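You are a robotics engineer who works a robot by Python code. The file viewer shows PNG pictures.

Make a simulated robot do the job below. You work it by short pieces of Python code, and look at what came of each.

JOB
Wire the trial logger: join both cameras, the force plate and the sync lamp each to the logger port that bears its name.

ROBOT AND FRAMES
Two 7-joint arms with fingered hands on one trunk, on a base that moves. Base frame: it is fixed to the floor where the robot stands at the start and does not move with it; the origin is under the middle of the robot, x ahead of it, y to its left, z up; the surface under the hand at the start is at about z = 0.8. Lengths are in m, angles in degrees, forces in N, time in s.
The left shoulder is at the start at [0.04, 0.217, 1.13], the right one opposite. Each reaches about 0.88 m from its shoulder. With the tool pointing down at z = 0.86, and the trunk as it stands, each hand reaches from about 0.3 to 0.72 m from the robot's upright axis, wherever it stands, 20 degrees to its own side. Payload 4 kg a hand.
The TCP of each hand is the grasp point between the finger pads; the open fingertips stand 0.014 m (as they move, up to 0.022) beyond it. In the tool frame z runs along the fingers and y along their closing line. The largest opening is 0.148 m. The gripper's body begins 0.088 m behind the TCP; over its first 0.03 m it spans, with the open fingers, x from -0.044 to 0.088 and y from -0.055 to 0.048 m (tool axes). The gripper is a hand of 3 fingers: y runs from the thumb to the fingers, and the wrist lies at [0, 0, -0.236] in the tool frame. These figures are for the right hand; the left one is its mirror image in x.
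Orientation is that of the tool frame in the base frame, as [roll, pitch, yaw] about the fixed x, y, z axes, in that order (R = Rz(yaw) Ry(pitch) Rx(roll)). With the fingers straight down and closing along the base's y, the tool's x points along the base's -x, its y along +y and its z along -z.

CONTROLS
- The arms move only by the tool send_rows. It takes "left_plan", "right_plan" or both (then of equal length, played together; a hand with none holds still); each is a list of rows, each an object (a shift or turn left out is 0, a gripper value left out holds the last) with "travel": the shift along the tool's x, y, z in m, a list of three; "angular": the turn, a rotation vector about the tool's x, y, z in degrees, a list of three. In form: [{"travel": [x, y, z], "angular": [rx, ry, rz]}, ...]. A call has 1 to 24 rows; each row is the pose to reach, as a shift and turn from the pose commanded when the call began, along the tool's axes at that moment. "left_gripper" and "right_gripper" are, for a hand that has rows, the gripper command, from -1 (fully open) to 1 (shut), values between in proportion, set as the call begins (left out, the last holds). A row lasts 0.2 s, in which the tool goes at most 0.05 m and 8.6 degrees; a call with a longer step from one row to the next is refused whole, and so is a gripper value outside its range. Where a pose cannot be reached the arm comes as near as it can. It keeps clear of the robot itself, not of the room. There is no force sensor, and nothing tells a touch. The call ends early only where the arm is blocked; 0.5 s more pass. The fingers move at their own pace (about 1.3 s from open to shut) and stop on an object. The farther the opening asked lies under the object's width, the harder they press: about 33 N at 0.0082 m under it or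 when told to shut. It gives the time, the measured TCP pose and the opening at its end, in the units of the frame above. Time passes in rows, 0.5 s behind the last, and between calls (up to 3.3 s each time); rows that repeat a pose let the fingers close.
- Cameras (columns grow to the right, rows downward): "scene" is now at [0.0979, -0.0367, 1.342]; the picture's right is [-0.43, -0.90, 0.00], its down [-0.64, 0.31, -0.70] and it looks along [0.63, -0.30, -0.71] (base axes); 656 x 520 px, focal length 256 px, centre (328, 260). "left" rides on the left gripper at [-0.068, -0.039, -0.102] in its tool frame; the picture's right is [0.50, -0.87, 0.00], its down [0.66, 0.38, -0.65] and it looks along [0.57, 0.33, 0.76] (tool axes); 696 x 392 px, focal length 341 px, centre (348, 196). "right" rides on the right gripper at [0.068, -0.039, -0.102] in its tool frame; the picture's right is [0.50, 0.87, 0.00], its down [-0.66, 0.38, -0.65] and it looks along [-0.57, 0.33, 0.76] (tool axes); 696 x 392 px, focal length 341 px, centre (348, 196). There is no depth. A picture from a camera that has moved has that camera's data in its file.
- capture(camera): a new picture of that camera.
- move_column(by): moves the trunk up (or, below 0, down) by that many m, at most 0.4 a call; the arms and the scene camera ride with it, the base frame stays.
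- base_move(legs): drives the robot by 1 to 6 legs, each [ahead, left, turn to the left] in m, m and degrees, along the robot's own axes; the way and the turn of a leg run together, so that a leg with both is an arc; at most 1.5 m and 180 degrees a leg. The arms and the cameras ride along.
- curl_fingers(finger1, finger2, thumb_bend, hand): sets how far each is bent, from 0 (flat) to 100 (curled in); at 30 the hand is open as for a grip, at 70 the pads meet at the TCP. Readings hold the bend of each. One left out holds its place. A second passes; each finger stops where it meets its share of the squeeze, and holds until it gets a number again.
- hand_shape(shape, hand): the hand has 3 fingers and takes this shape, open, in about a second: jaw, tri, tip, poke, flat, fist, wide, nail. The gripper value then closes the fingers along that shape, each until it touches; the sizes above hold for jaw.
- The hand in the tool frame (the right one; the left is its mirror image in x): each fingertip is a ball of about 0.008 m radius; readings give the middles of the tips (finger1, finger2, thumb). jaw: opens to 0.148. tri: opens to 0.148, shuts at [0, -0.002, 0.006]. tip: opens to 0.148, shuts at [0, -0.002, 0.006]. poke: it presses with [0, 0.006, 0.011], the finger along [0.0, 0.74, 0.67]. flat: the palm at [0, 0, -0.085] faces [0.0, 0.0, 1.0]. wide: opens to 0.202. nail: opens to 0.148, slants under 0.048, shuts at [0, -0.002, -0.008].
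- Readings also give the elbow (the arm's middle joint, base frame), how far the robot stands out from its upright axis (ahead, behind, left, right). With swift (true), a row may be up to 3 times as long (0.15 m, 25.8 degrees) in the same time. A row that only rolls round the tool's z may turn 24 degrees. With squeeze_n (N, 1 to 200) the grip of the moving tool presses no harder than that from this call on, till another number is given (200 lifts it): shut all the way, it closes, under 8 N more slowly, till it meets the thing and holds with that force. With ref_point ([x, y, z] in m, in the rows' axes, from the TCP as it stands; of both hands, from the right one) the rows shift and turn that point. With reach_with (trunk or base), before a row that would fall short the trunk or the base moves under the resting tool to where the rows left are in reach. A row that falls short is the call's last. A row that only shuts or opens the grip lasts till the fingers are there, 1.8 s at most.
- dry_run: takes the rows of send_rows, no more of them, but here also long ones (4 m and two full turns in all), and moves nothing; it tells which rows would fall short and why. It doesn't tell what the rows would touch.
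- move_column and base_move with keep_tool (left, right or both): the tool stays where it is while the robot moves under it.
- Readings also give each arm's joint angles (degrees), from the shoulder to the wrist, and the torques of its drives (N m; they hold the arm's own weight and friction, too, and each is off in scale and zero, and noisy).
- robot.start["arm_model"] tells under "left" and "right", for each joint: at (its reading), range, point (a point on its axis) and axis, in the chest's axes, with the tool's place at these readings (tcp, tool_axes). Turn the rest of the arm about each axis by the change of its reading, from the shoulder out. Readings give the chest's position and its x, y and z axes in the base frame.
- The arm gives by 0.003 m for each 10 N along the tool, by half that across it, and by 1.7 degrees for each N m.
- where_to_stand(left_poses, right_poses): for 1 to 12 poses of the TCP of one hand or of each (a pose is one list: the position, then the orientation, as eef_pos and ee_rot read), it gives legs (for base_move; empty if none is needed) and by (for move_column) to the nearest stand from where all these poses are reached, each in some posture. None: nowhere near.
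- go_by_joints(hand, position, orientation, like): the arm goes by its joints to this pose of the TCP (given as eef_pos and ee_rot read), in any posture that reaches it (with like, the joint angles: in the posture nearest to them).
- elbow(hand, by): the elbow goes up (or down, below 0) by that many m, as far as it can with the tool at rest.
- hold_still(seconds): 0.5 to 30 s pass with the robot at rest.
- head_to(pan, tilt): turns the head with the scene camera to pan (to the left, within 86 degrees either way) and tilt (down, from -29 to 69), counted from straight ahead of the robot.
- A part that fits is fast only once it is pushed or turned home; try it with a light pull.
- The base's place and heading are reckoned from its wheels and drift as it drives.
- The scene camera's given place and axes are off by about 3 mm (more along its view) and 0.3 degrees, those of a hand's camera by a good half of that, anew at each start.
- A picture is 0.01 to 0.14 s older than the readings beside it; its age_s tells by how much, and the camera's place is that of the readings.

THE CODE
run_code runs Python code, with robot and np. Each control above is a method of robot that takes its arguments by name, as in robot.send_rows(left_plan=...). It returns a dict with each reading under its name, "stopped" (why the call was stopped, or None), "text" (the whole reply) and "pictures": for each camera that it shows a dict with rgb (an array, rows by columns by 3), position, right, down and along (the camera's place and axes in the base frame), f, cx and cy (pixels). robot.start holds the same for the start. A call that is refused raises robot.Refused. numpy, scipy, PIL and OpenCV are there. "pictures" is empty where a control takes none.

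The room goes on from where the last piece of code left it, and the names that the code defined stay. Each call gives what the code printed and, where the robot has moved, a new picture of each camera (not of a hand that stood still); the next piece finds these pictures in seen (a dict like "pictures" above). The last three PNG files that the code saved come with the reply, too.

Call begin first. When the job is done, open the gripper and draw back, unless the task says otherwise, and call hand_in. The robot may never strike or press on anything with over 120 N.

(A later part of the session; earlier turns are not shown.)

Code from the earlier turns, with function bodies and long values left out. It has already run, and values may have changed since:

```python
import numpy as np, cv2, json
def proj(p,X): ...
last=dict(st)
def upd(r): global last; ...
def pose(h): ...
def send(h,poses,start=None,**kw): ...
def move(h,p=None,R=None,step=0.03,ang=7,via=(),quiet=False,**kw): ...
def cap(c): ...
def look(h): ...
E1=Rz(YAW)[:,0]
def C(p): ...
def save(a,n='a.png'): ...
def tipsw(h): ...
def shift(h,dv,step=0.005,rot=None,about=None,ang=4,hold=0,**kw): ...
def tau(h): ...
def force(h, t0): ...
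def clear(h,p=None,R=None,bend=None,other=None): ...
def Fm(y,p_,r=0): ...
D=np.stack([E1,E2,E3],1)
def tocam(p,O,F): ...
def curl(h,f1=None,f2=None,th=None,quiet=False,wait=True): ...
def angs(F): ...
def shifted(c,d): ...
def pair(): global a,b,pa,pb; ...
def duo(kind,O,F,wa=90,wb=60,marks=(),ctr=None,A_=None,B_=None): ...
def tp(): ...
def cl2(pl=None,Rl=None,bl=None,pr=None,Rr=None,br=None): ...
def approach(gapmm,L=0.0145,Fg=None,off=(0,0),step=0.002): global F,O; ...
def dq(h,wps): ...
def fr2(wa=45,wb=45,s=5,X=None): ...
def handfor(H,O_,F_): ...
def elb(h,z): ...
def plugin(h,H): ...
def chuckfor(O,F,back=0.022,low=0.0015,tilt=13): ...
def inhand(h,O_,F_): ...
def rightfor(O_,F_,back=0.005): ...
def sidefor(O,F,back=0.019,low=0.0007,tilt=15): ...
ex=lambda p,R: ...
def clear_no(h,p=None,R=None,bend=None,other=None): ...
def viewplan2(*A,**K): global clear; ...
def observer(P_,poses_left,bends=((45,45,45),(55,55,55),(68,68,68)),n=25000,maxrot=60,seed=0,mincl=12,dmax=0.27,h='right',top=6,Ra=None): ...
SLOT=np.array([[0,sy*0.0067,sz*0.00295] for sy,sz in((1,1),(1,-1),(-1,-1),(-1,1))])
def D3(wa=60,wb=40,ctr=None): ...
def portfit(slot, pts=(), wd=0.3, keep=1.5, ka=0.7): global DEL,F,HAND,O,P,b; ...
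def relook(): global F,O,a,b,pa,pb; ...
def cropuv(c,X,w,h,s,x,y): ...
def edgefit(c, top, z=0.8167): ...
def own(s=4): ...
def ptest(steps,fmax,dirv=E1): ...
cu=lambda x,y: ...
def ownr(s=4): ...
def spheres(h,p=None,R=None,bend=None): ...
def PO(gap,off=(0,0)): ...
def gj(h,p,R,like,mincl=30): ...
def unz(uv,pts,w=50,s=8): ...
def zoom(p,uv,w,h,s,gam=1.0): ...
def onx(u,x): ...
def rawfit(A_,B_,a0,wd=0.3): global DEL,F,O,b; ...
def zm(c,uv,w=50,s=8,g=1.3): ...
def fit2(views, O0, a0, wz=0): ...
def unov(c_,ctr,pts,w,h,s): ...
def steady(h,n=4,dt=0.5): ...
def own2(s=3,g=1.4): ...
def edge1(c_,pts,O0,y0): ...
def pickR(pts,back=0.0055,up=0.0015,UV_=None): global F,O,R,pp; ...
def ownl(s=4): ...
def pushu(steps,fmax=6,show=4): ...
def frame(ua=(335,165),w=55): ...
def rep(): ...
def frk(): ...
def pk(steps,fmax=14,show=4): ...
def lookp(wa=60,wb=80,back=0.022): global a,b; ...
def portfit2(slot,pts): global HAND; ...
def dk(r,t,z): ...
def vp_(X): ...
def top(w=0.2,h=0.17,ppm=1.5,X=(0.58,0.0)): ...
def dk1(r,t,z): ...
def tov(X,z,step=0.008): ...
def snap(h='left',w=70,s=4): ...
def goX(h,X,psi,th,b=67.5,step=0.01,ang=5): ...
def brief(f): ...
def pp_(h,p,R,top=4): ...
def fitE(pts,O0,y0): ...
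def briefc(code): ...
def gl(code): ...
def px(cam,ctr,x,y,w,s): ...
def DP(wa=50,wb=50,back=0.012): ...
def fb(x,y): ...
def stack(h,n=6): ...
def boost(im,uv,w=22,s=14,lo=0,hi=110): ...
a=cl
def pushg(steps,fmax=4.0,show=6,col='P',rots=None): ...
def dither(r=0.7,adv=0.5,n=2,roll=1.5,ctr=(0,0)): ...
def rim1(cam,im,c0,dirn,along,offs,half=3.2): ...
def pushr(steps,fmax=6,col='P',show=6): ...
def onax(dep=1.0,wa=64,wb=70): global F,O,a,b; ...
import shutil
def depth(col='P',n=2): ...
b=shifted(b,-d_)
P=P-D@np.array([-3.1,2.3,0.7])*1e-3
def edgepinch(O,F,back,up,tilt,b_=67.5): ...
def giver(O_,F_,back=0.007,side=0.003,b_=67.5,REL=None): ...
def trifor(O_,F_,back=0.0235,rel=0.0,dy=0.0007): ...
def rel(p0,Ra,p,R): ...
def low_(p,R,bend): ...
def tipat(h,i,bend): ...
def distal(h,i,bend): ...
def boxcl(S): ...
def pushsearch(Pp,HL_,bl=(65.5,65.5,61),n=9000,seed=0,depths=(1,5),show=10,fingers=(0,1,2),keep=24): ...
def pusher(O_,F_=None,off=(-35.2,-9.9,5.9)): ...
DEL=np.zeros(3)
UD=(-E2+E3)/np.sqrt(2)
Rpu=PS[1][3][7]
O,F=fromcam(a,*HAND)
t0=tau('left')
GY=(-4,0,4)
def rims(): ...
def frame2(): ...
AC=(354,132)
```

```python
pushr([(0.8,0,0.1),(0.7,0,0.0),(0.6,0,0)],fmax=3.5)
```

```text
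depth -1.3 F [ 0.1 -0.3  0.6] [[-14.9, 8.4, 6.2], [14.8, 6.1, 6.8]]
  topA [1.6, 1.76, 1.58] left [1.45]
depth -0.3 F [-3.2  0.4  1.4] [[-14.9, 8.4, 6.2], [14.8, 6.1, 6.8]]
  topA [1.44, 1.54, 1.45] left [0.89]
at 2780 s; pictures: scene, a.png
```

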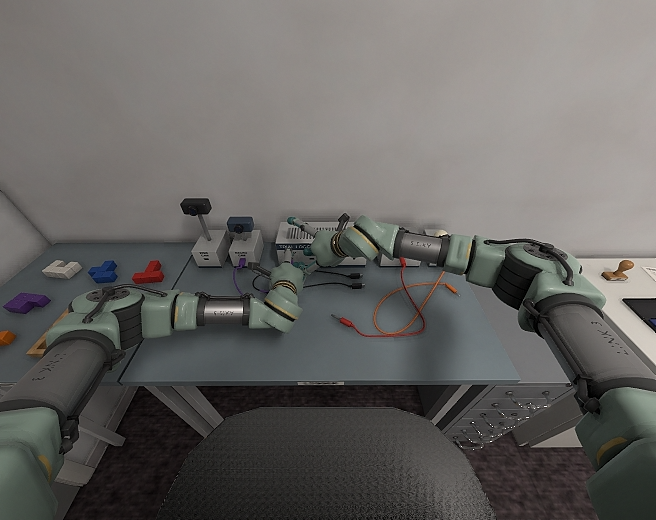

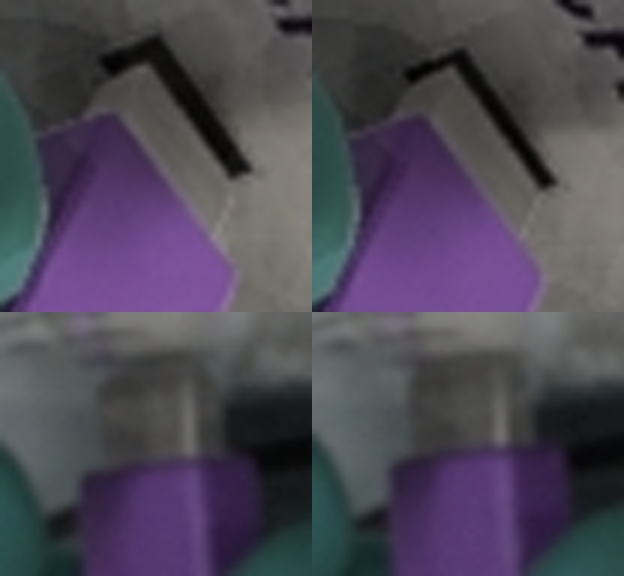

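```python
pushr([(-0.1,0.05,0.45),(0.6,0,0.1),(0.6,0,0)],fmax=4.2)
```

```text
depth -0.1 F [-0.2  0.3  0.1] [[-14.9, 8.4, 6.2], [14.8, 6.1, 6.8]]
  topA [1.42, 1.55, 1.46] left [0.88]
depth 0.4 F [-2.7  0.2  0.9] [[-14.9, 8.4, 6.2], [14.8, 6.1, 6.8]]
  topA [1.18, 1.24, 1.22] left [0.89]
depth 0.3 F [-2.6 -0.1  0.7] [[-14.9, 8.4, 6.2], [14.8, 6.1, 6.8]]
  topA [1.04, 0.96, 0.86] left [0.64]
at 2784 s; pictures: scene, a.png
```

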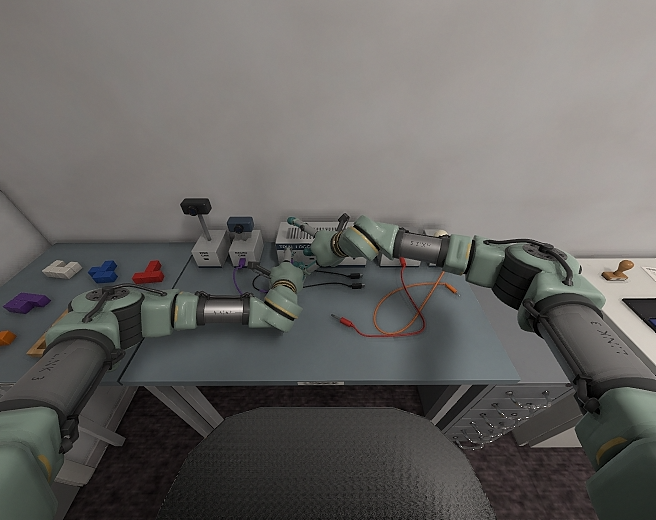

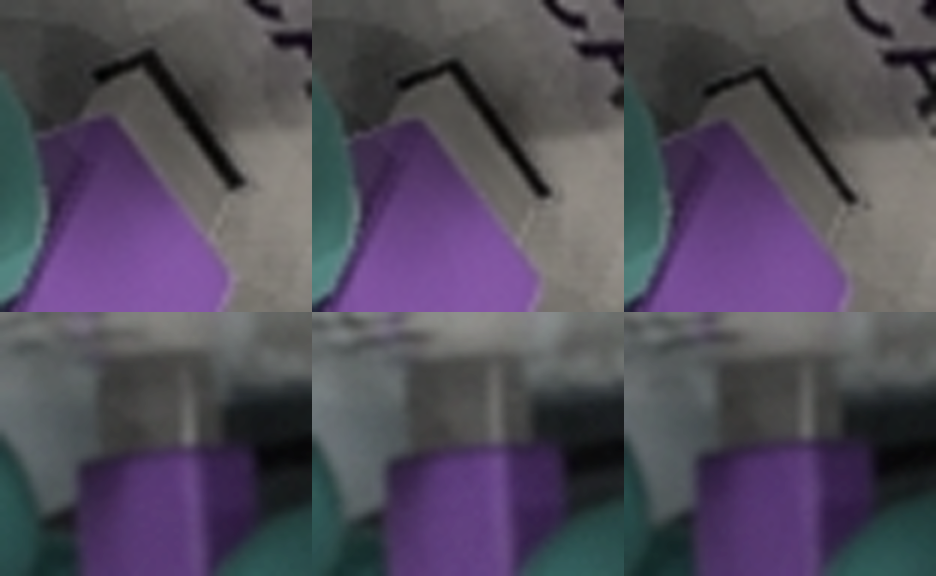

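```python
import time, inspect
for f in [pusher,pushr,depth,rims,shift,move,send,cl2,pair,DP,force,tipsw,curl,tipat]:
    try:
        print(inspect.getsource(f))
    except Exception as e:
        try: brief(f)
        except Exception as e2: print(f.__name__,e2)
```

```text
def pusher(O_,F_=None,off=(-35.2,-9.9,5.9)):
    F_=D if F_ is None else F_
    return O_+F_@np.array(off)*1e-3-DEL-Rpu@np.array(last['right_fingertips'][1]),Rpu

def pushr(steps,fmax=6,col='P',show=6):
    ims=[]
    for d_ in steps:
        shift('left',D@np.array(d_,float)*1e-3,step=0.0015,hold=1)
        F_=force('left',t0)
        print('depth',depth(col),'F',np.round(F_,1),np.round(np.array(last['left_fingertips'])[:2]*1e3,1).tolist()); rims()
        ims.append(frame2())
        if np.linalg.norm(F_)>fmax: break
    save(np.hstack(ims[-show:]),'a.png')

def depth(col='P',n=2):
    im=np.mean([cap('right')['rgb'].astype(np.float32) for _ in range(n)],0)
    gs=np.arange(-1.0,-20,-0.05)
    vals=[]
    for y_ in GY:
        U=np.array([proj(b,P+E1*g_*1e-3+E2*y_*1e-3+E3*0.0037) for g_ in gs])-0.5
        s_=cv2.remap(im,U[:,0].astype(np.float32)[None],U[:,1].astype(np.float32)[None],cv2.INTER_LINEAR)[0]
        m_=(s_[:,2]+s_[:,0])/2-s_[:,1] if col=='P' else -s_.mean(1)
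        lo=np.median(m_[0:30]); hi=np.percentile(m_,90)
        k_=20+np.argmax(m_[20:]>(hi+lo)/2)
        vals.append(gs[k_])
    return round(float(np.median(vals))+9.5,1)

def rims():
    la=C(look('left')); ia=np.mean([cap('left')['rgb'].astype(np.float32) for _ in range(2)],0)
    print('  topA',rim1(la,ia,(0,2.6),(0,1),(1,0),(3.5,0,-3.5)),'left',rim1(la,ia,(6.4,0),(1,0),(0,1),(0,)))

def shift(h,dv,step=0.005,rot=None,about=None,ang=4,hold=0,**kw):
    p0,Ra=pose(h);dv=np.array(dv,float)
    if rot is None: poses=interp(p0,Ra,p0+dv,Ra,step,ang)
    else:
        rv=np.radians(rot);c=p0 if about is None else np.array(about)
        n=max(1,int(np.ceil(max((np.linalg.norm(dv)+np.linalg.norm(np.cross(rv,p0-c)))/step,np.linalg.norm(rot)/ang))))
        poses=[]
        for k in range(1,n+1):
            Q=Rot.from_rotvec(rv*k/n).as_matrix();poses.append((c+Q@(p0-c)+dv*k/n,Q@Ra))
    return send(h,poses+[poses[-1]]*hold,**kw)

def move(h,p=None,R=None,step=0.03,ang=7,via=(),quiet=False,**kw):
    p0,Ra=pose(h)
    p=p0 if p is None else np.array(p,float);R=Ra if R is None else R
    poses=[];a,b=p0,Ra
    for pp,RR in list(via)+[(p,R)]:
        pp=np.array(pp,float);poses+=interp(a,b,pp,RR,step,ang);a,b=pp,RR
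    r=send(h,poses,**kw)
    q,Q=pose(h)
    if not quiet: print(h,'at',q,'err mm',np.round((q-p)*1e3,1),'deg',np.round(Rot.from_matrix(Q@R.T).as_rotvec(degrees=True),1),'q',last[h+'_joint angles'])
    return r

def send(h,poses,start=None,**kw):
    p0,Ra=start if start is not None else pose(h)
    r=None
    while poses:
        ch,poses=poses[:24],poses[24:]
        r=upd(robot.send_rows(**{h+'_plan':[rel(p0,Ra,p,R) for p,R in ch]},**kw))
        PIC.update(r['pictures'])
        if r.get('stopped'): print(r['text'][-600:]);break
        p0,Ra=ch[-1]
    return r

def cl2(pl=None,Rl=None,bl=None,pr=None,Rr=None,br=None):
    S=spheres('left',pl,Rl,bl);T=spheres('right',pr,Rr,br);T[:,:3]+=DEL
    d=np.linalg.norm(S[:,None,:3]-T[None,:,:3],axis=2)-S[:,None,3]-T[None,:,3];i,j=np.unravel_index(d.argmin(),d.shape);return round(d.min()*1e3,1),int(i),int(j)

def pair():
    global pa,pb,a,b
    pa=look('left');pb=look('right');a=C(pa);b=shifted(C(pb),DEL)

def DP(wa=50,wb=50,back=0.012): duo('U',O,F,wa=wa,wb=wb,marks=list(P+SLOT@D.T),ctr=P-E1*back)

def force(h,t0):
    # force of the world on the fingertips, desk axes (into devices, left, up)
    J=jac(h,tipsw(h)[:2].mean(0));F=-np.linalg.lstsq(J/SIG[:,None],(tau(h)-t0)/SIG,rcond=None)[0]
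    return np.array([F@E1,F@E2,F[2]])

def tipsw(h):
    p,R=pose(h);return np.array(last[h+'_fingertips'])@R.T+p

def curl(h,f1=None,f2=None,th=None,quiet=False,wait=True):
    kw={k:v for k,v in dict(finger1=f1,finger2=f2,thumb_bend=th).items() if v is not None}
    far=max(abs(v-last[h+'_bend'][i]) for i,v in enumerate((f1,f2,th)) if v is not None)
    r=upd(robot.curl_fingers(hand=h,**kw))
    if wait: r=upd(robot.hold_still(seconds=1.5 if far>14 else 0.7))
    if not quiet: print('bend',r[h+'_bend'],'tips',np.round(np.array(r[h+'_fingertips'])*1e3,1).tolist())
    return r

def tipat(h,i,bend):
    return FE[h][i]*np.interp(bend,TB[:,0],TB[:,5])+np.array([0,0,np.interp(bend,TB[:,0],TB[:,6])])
at 2784 s; pictures: none, as the robot has not moved
```

```python
pair()
print('P',P,'O',O,'DEL',DEL,'F angs',angs(F))
print(pose('left')[0],pose('right')[0],last['left_bend'],last['right_bend'])
print('F',force('left',t0),cl2())
save(np.vstack([cap('left')['rgb'],cap('right')['rgb']]),'a.png')
save(cap('scene')['rgb'],'b.png')
DP()
```

```text
P [ 0.6982 -0.1174  0.8421] O [ 0.6875 -0.1138  0.8413] DEL [-0.0003  0.0027  0.0001] F angs [0.1283 1.6898 0.3609]
[ 0.6696 -0.1157  0.849 ] [ 0.6588 -0.1692  0.8909] [65.0, 65.0, 61.0] [92.0, 56.0, 8.0]
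F [-2.1251  0.1251  0.0048] (np.float64(3.3), 36, 16)
at 2785 s; pictures: scene, b.png, a.png
```

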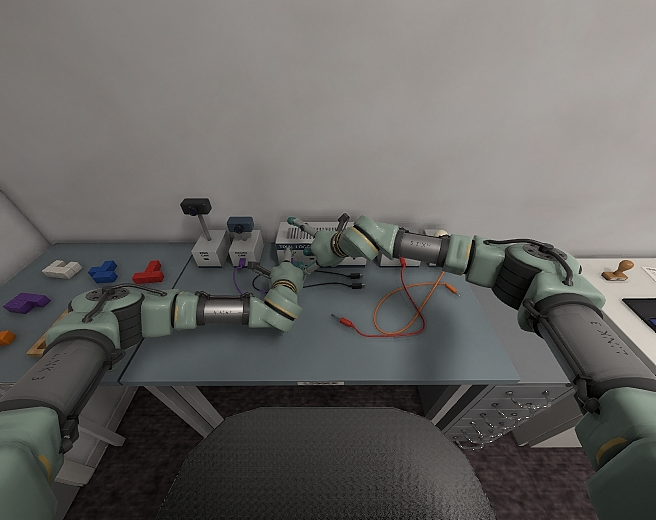

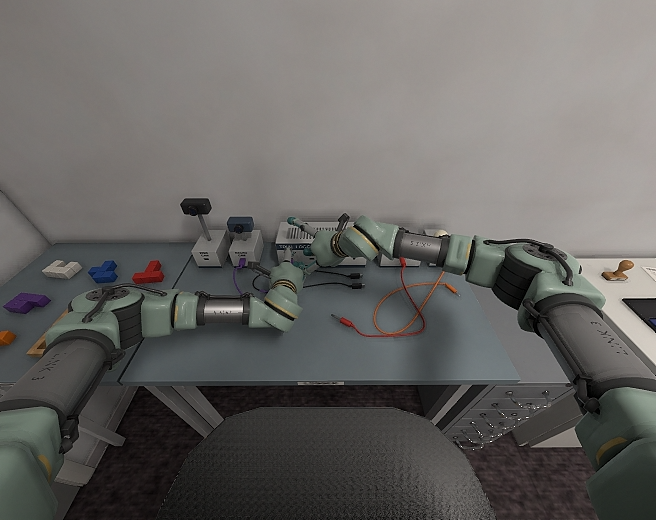

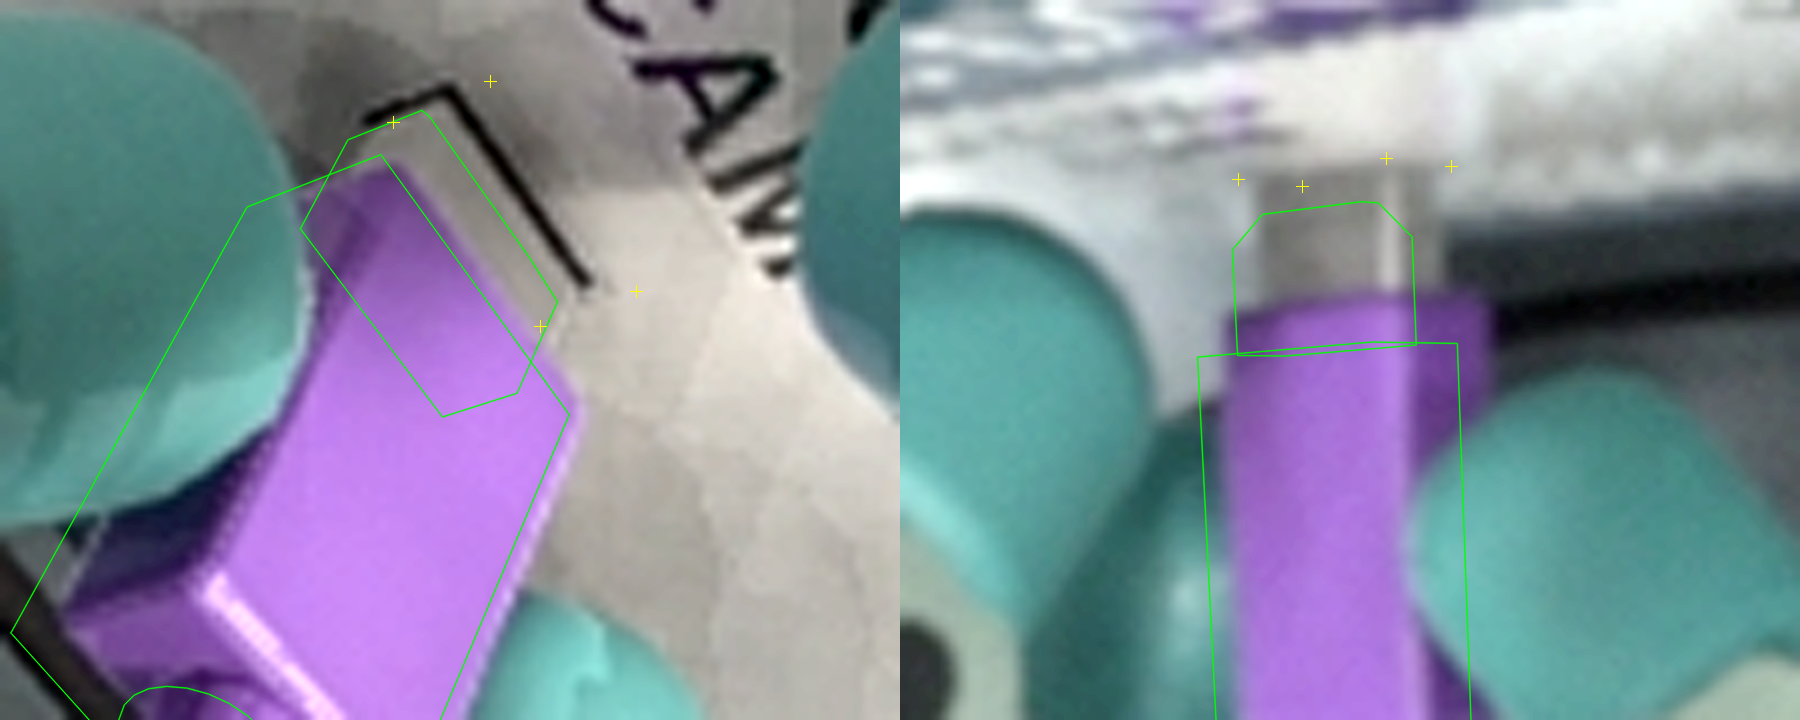

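```python
HAND=tocam(a,O,F)
portfit([(450,88,(1,1)),(590,287,(-1,1)),(1255,175,(0.9,0.76)),(1388,160,(-0.9,0.76)),(1445,168,(-0.9,-0.76))],
 [(395,160,(0,7.7,3.7)),(578,395,(0,-7.7,3.7)),(215,582,(-28,7.7,3.7)),(1228,315,(0,7.7,3.7)),(1400,295,(0,-7.7,3.7)),(1492,293,(0,-7.7,-3.7))],keep=0.05,ka=0.05)
print(DEL,P,O)
duo('U',O,F,wa=110,wb=110,marks=list(P+SLOT@D.T),ctr=P-E1*0.03)
ppu,_=pusher(O,F); print(ppu, (pose('right')[0]-ppu)@D*1e3)
for d_ in [(0,0),(3,0),(5,0),(5,5),(5,10),(5,20),(10,30)]:
    print(d_,cl2(pr=ppu-E1*d_[0]*1e-3+UD*d_[1]*1e-3,Rr=Rpu))
print(np.round((tipsw('left')-O)@F*1e3,1))
```

```text
res [-0.1 -0.8  0.5  0.   0.5  0.6  0.7  0.2 -0.3 -0.1  0.1  0.3 -0.3  0.4 -0.1  0.1  0.4 -0.5 -0.  -0.7 -1.3  0.4] 
d [ 1.3  0.4 -2.2] dP [ 1.2  0.3 -2.7] dO [ 4.  -2.4 -2.1] ypr [ 1.3 -1.1 -0.6] tip rel port [ 0.8  0.2 -0.3]
[ 0.001   0.0031 -0.0021] [ 0.6994 -0.1172  0.8394] [ 0.6913 -0.1165  0.8392]
[ 0.6782 -0.1448  0.8648] [-17.1685 -25.9917  26.1353]
(0, 0) (np.float64(-2.7), 21, 23)
(3, 0) (np.float64(-1.5), 36, 15)
(5, 0) (np.float64(-3.2), 36, 15)
(5, 5) (np.float64(-2.5), 36, 15)
(5, 10) (np.float64(-1.5), 36, 15)
(5, 20) (np.float64(1.9), 36, 15)
(10, 30) (np.float64(3.3), 36, 15)
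[[-17.6  13.9   0.5]
 [-17.1 -14.8   0.3]
 [ -9.7  -2.4  31.3]]
at 2785 s; pictures: a.png
```

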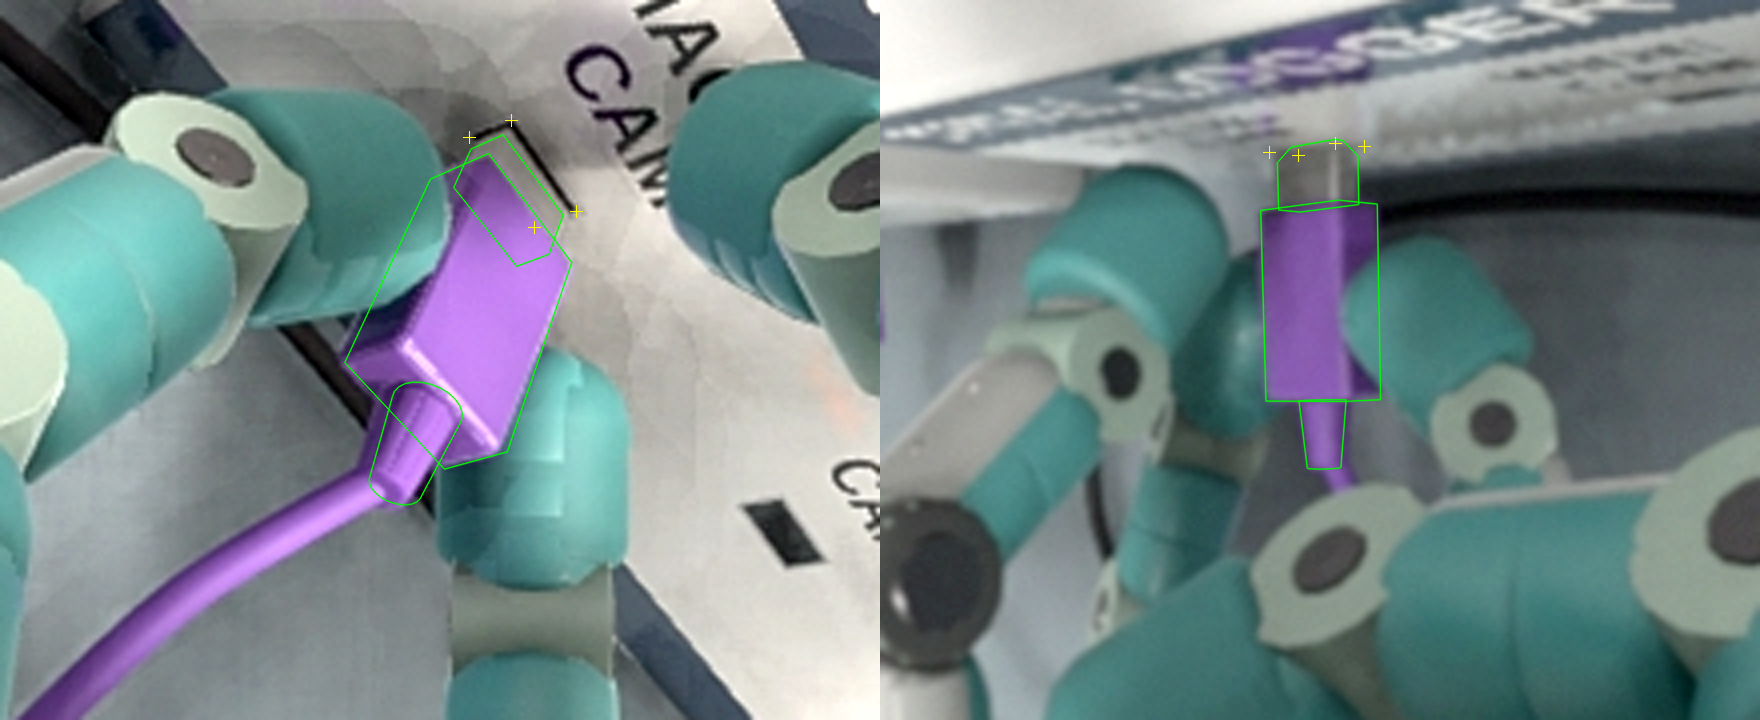

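```python
S=spheres('left');T=spheres('right');T[:,:3]+=DEL
print(len(S))
for i in range(len(S)): print(i,np.round((S[i,:3]-O)@D*1e3,1),round(S[i,3]*1e3,1),'   R',np.round((T[i,:3]-O)@D*1e3,1),round(T[i,3]*1e3,1))
```

```text
43
0 [-101.5   27.9   19.1] 10.5    R [ -54.1 -123.2   85.2] 10.5
1 [-90.2  31.6  13.7] 10.5    R [ -47.3 -115.9   77. ] 10.5
2 [-78.8  35.2   8.3] 10.5    R [ -40.4 -108.7   68.9] 10.5
3 [-67.4  38.9   2.9] 10.5    R [ -33.6 -101.4   60.8] 10.5
4 [-59.4  36.2   1.9] 10.5    R [-34.8 -93.3  61.5] 10.5
5 [-51.4  33.5   0.8] 10.5    R [-36.  -85.1  62.2] 10.5
6 [-43.4  30.9  -0.2] 10.5    R [-37.2 -76.9  62.9] 10.5
7 [-35.4  28.2  -1.3] 10.5    R [-38.4 -68.7  63.6] 10.5
8 [-31.3  24.8  -0.7] 10.5    R [-41.1 -65.1  66.4] 10.5
9 [-27.2  21.4  -0.2] 10.5    R [-43.9 -61.5  69.2] 10.5
10 [-23.   18.    0.3] 10.5    R [-46.6 -57.9  71.9] 10.5
11 [-18.9  14.6   0.8] 10.5    R [-49.3 -54.3  74.7] 10.5
12 [-100.   -35.    14.4] 10.5    R [-101.3  -82.3   84.1] 10.5
13 [-88.5 -37.3   8.6] 10.5    R [-100.2  -73.4   74.3] 10.5
14 [-76.9 -39.6   2.8] 10.5    R [-99.1 -64.5  64.6] 10.5
15 [-65.4 -41.8  -3. ] 10.5    R [-98.  -55.6  54.9] 10.5
16 [-57.6 -38.7  -3.6] 10.5    R [-91.8 -51.8  50.6] 10.5
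17 [-49.7 -35.5  -4.2] 10.5    R [-85.6 -48.   46.3] 10.5
18 [-41.9 -32.3  -4.8] 10.5    R [-79.5 -44.1  42. ] 10.5
19 [-34.  -29.1  -5.5] 10.5    R [-73.3 -40.3  37.7] 10.5
20 [-30.  -25.6  -4.5] 10.5    R [-68.2 -39.3  36.5] 10.5
21 [-26.1 -22.2  -3.4] 10.5    R [-63.  -38.3  35.3] 10.5
22 [-22.1 -18.7  -2.4] 10.5    R [-57.9 -37.3  34.1] 10.5
23 [-18.2 -15.2  -1.4] 10.5    R [-52.8 -36.3  32.9] 10.5
24 [-83.5  -7.   69.7] 10.5    R [-50.8 -78.6 133.2] 10.5
25 [-70.4  -6.7  70.2] 10.5    R [-41.6 -68.8 134.5] 10.5
26 [-57.4  -6.5  70.7] 10.5    R [-32.4 -59.  135.7] 10.5
27 [-44.3  -6.2  71.2] 10.5    R [-23.1 -49.3 137. ] 10.5
28 [-37.6  -5.6  66. ] 10.5    R [-17.7 -43.5 135.7] 10.5
29 [-31.   -5.1  60.8] 10.5    R [-12.2 -37.7 134.4] 10.5
30 [-24.4  -4.5  55.6] 10.5    R [ -6.8 -31.8 133.1] 10.5
31 [-17.7  -4.   50.4] 10.5    R [ -1.3 -26.  131.8] 10.5
32 [-15.3  -3.6  45.6] 10.5    R [  2.4 -22.1 131.2] 10.5
33 [-12.9  -3.2  40.9] 10.5    R [  6.1 -18.2 130.5] 10.5
34 [-10.5  -2.8  36.1] 10.5    R [  9.8 -14.3 129.8] 10.5
35 [-8.1 -2.4 31.3] 10.5    R [ 13.5 -10.3 129.1] 10.5
36 [-130.7   -6.4   45.8] 46.0    R [ -87.7 -117.6  122.1] 46.0
37 [-173.4   -8.5   59.9] 36.0    R [-111.4 -143.1  150.5] 36.0
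38 [-211.4  -10.3   72.4] 42.0    R [-132.6 -165.9  175.7] 42.0
39 [-249.3  -12.2   84.9] 55.0    R [-153.7 -188.6  201. ] 55.0
40 [-115.9   67.    92.1] 24.0    R [ -11.4 -148.1  153.7] 24.0
41 [-141.5   71.5  104.6] 12.0    R [ -20.2 -166.6  174. ] 12.0
42 [-127.3   43.3   79.6] 12.0    R [ -39.4 -142.4  148.1] 12.0
at 2785 s; pictures: none, as the robot has not moved
```

```python
ppu,_=pusher(O,F)
move('right',ppu-E1*0.004+UD*0.028,Rpu,step=0.008)
print(cl2(),force('left',t0))
move('right',ppu-E1*0.004+UD*0.012,Rpu,step=0.005)
print(cl2(),force('left',t0),last['left_bend'],np.round(np.array(last['left_fingertips'])[:2]*1e3,1).tolist())
pair()
tipR=tipsw('right')[1]+DEL
print(np.round((tipR-O)@F*1e3,1))
duo('U',O,F,wa=130,wb=130,marks=list(P+SLOT@D.T)+[tipR],ctr=P-E1*0.035)
```

```text
right at [ 0.6714 -0.1635  0.8837] err mm [-1.1  0.7 -0.9] deg [ 0.   0.1 -0.4] q [78.0, 18.8, -90.1, 82.6, -135.0, 43.3, 19.2]
(np.float64(4.7), 36, 15) [-3.509   0.1552  1.1019]
right at [ 0.6756 -0.1534  0.874 ] err mm [ 2.1 -0.5  0.8] deg [ 0.1 -0.2  0.2] q [76.8, 17.0, -90.1, 80.5, -135.6, 42.1, 18.8]
(np.float64(1.6), 20, 23) [-2.3311 -0.1366  0.3524] [65.0, 65.0, 61.0] [[-13.8, 8.3, 7.1], [14.8, 6.1, 6.8]]
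[-37.1 -19.2  15.1]
at 2788 s; pictures: scene, right, a.png
```

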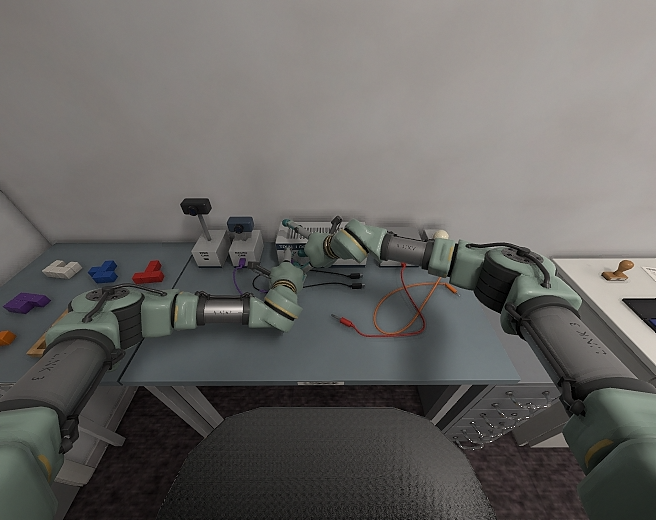

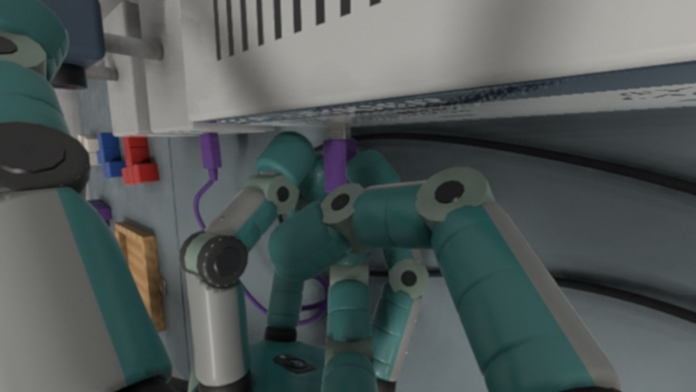

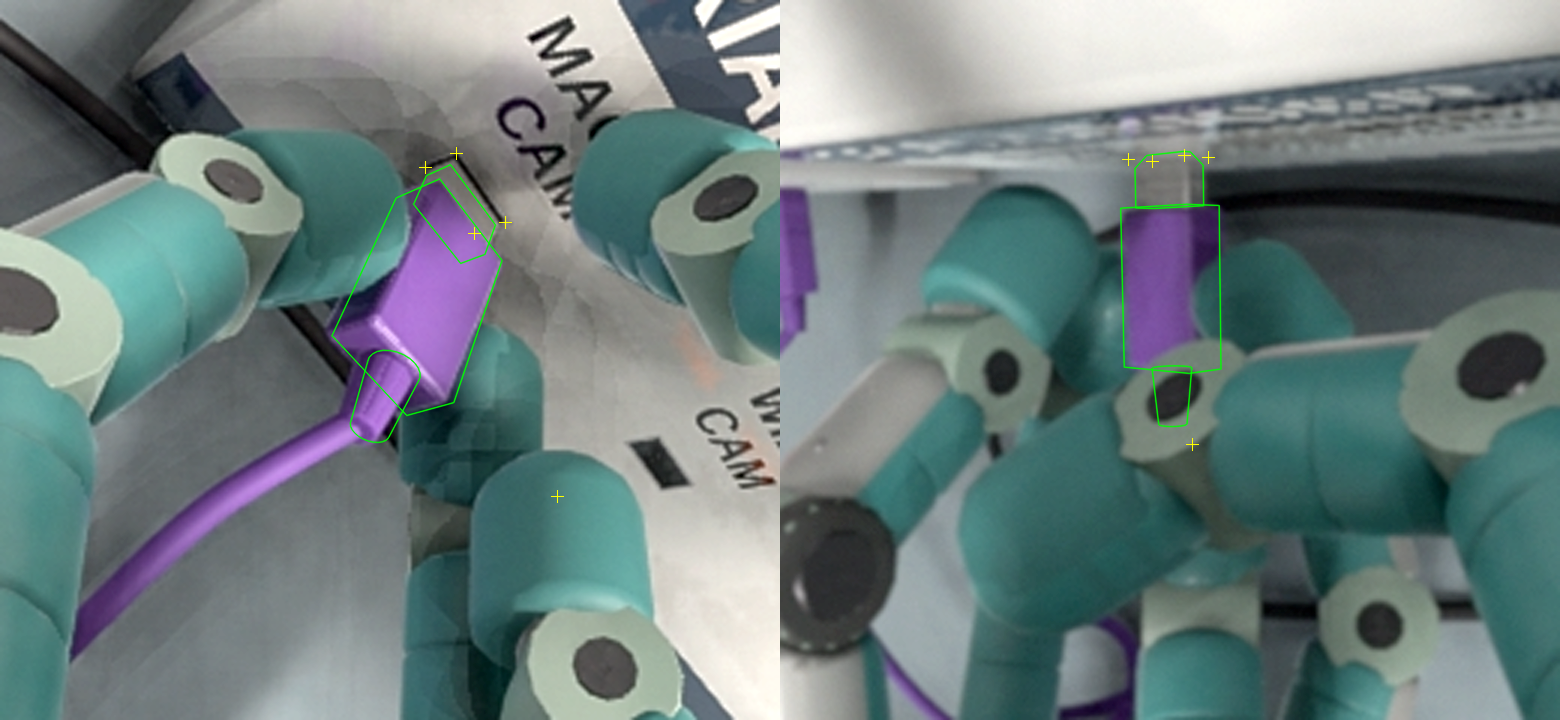

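```python
t1=tau('right')
def look2(wa=90,wb=70):
    pair()
    tipR=tipsw('right')[1]+DEL
    print('R tip',np.round((tipR-O)@F*1e3,1),'FL',np.round(force('left',t0),1),'FR',np.round(force('right',t1),1),last['left_bend'],last['right_bend'],np.round(np.array(last['left_fingertips'])[:2]*1e3,1).tolist(),np.round(np.array(last['right_fingertips'])[1]*1e3,1))
    duo('U',O,F,wa=wa,wb=wb,marks=list(P+SLOT@D.T)+[tipR]+list(tipsw('left')),ctr=P-E1*0.028)
shift('right',-UD*0.006,step=0.002,hold=1)
look2()
```

```text
R tip [-37.6 -15.1   9.7] FL [-3.6  0.1  0.6] FR [-0.1 -0.9  0.7] [65.0, 65.0, 61.0] [92.0, 56.0, 8.0] [[-13.8, 8.3, 7.1], [14.8, 6.1, 6.8]] [-28.8  16.9   6.1]
at 2791 s; pictures: scene, right, a.png
```

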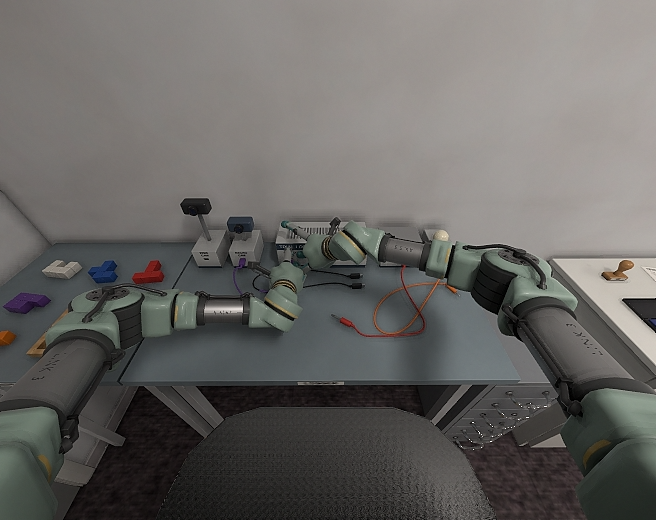

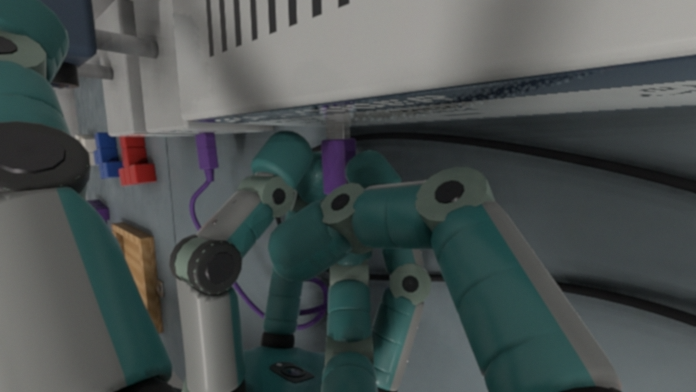

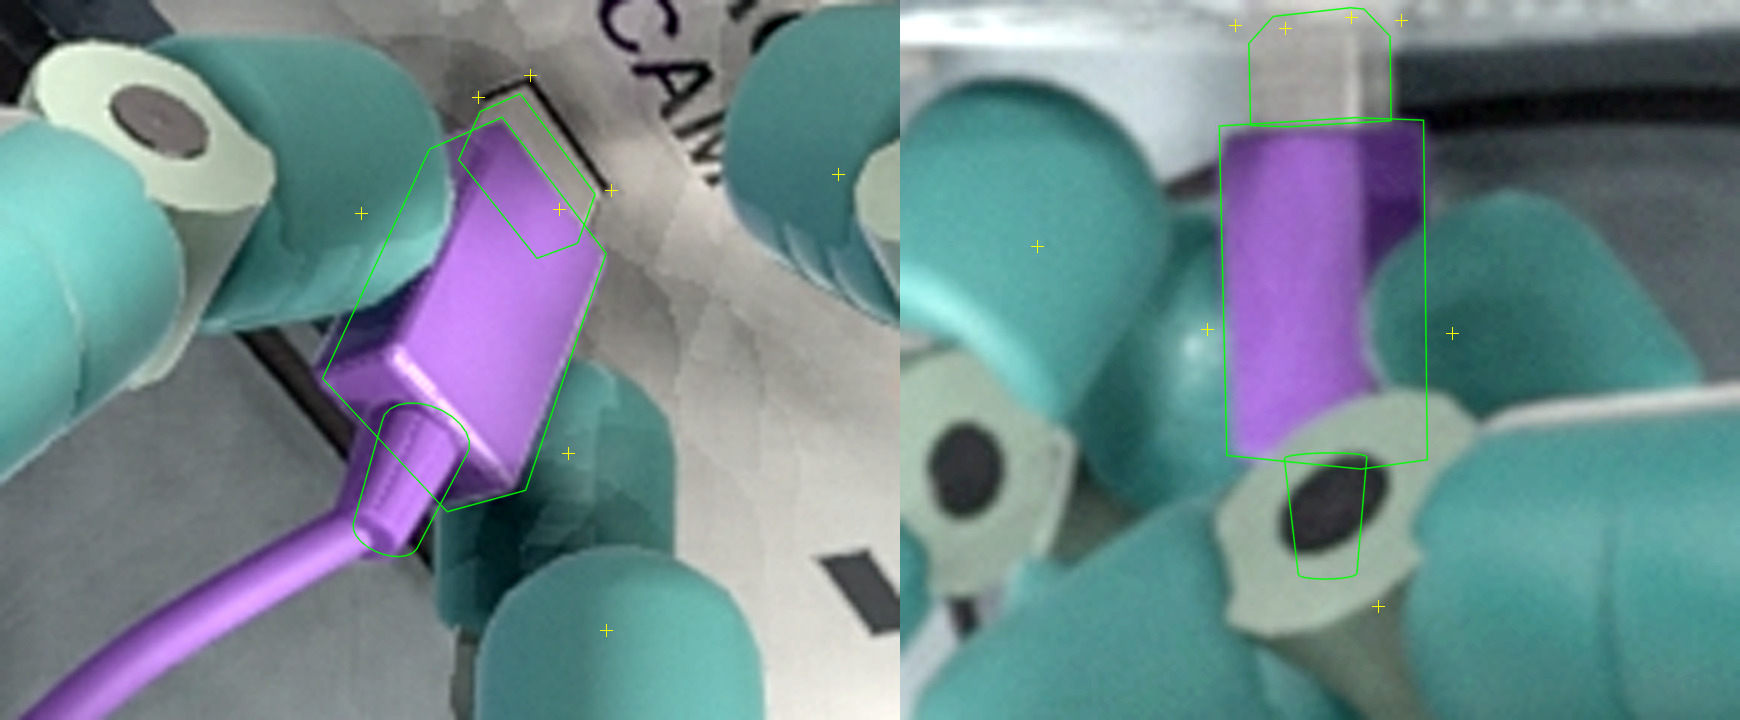

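```python
shift('right',-UD*0.003,step=0.0015,hold=1); look2(); shutil.copy('a.png','b.png')
shift('right',-UD*0.003,step=0.0015,hold=1); look2()
print(np.linalg.norm(tipsw('right')[1]+DEL-a['position']),(tipsw('right')[1]+DEL-a['position'])@a['along'],(tipsw('left')[1]-a['position'])@a['along'])
print('cam axes in D',a['right']@D,a['down']@D,a['along']@D)
```

```text
R tip [-36.9 -13.3   7.8] FL [-3.9 -0.3  0.8] FR [-0.3 -0.8  0.8] [65.0, 65.0, 61.0] [92.0, 56.0, 8.0] [[-13.8, 8.3, 7.1], [14.8, 6.1, 6.8]] [-28.8  16.9   6.1]
R tip [-37.4 -10.4   6.7] FL [-1.2 -0.2  0.1] FR [ 0.5  0.1 -0. ] [65.0, 65.0, 61.0] [92.0, 56.0, 8.0] [[-13.8, 8.3, 7.1], [14.8, 6.1, 6.8]] [-28.8  16.9   6.1]
0.12646559318259973 0.1260962669947236 0.14478682627540712
cam axes in D [ 0.2846 -0.552   0.7838] [-0.7246 -0.6592 -0.2012] [ 0.6277 -0.5106 -0.5876]
at 2794 s; pictures: scene, right, b.png, a.png
```

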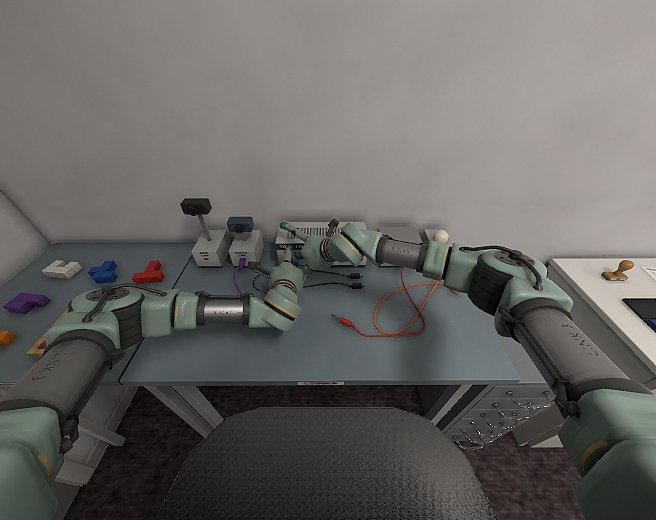

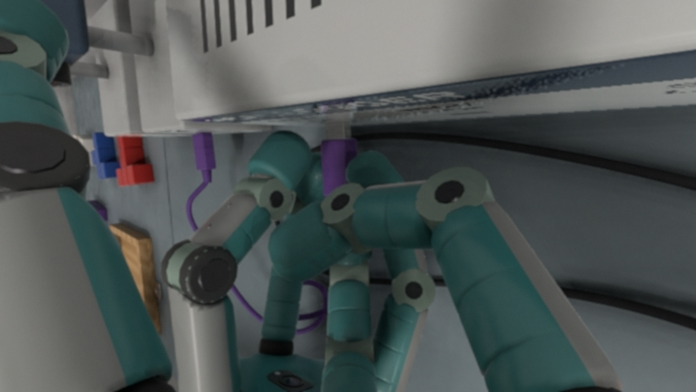

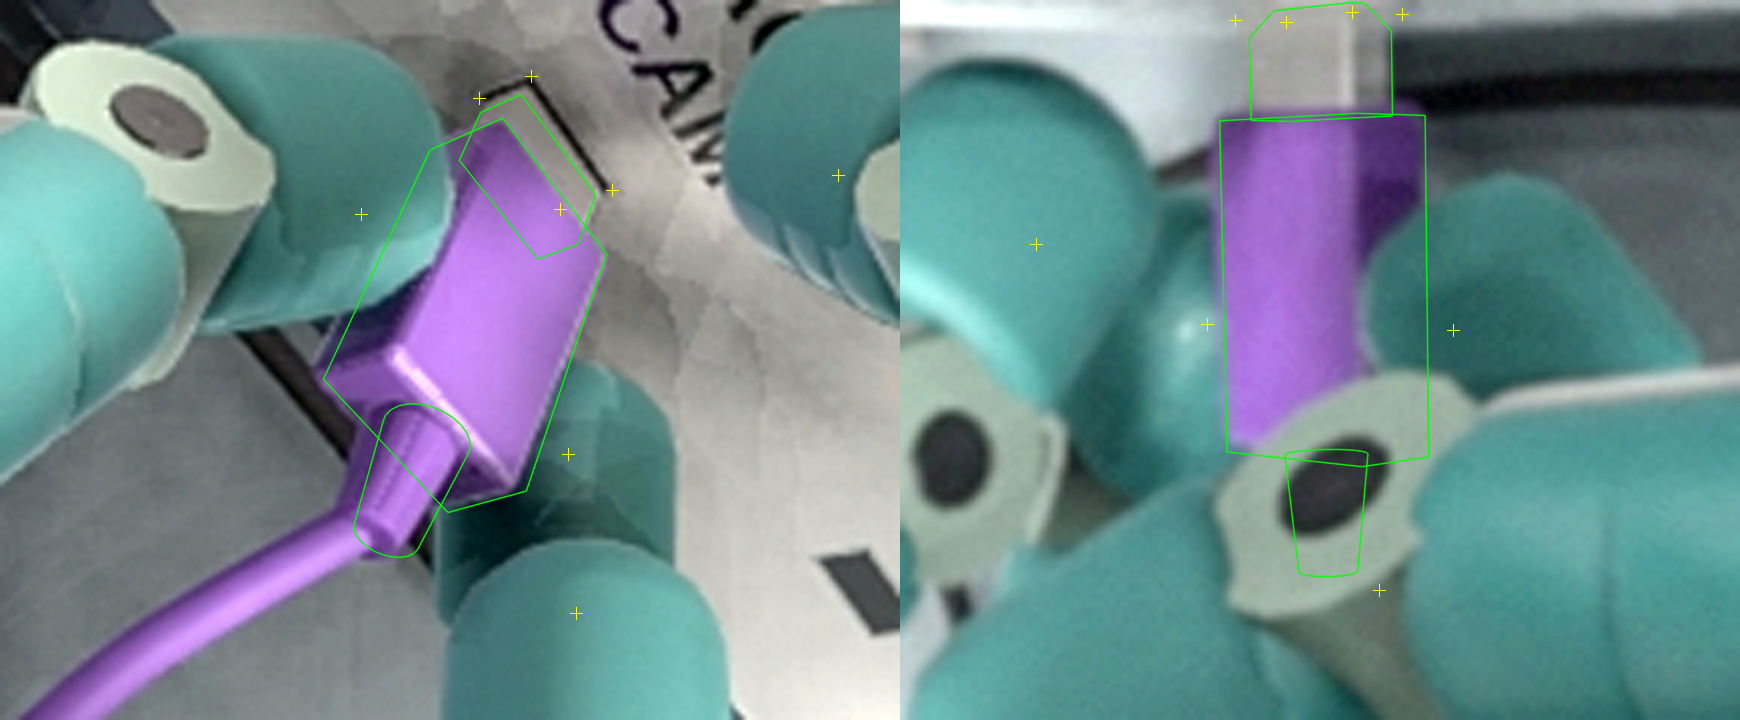

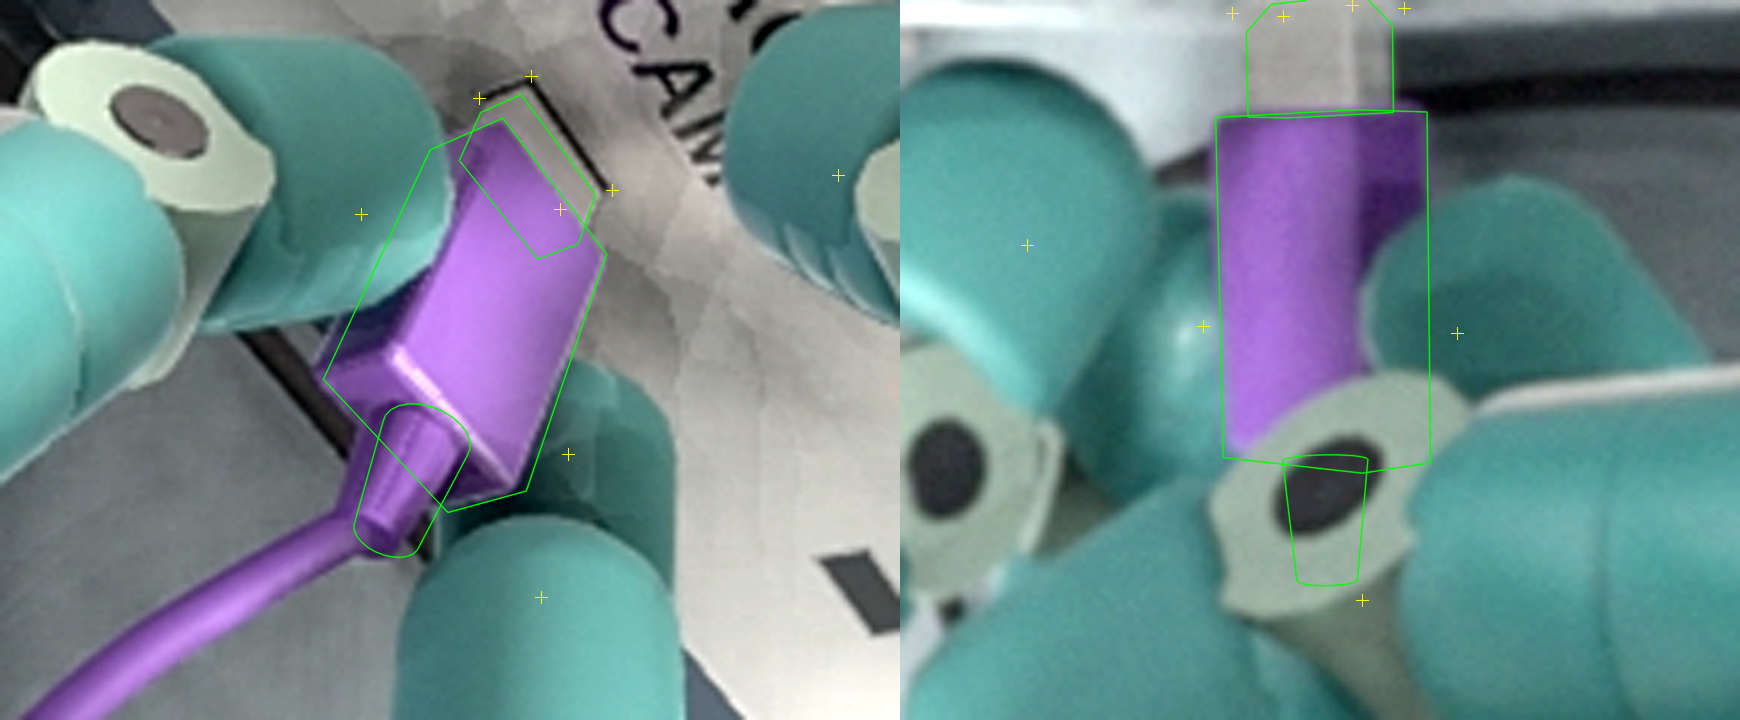

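```python
def frame3():
    l_=C(look('left')); r_=dict(b); r_['rgb']=cap('right')['rgb']
    A_=zoom(l_,proj(a,P-E1*0.024),45,62,4)
    B_=np.clip(zoom(r_,proj(r_,P-E1*0.012),30,26,6)*1.25,0,255).astype(np.uint8)
    return np.vstack([A_,B_])
def both(dl,dr,n=1,hold=1):
    pl,Rl=pose('left');pr,Rr=pose('right');kw={}
    dl=D@np.array(dl,float)*1e-3;dr=D@np.array(dr,float)*1e-3
    ks=[(k+1)/n for k in range(n)]+[1]*hold
    if np.any(dl): kw['left_plan']=[rel(pl,Rl,pl+dl*k,Rl) for k in ks]
    if np.any(dr): kw['right_plan']=[rel(pr,Rr,pr+dr*k,Rr) for k in ks]
    r=upd(robot.send_rows(**kw))
    if r.get('stopped'): print('STOPPED',r['stopped'])
CUM=np.zeros(3)
def push2(steps,fmax=12,show=5,col='P'):
    global b,CUM
    ims=[]
    for dl,dr in steps:
        both(dl,dr)
        b=shifted(b,D@np.array(dr,float)*1e-3); CUM+=dr
        FL=force('left',t0);FR=force('right',t1)
        print('cum',CUM,'depth',depth(col),'FL',np.round(FL,1),'FR',np.round(FR,1),'L',np.round(np.array(last['left_fingertips'])[:2,:2]*1e3,1).tolist(),'R',np.round(np.array(last['right_fingertips'])[1]*1e3,1))
        ims.append(frame3())
        if np.linalg.norm(FR)>fmax or last.get('stopped'): break
    save(np.hstack(ims[-show:]),'a.png')
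Z=(0,0,0)
print(GY,depth())
push2([(Z,(0,1.8,-1)),(Z,(1,0,0)),(Z,(1,0,0)),(Z,(1,0,0))],fmax=4)
```

```text
(-4, 0, 4) 1.3
cum [ 0.   1.8 -1. ] depth 1.3 FL [-4.  -0.2  0.9] FR [-0.9 -2.2  1.5] L [[-13.8, 8.3], [14.8, 6.1]] R [-28.8  16.9   6.1]
cum [ 1.   1.8 -1. ] depth 1.8 FL [-1.4 -0.  -0. ] FR [ 1.4  0.6 -0.9] L [[-13.8, 8.3], [14.8, 6.1]] R [-28.8  16.9   6.1]
cum [ 2.   1.8 -1. ] depth 1.8 FL [-0.9 -0.5 -0.2] FR [-0.5 -1.2  0.9] L [[-13.8, 8.3], [14.8, 6.1]] R [-28.8  16.9   6.1]
cum [ 3.   1.8 -1. ] depth 1.2 FL [-2.1 -0.2  0.2] FR [-0.  -1.2  0.4] L [[-13.8, 8.3], [14.8, 6.1]] R [-28.8  16.9   6.1]
at 2798 s; pictures: scene, right, a.png
```

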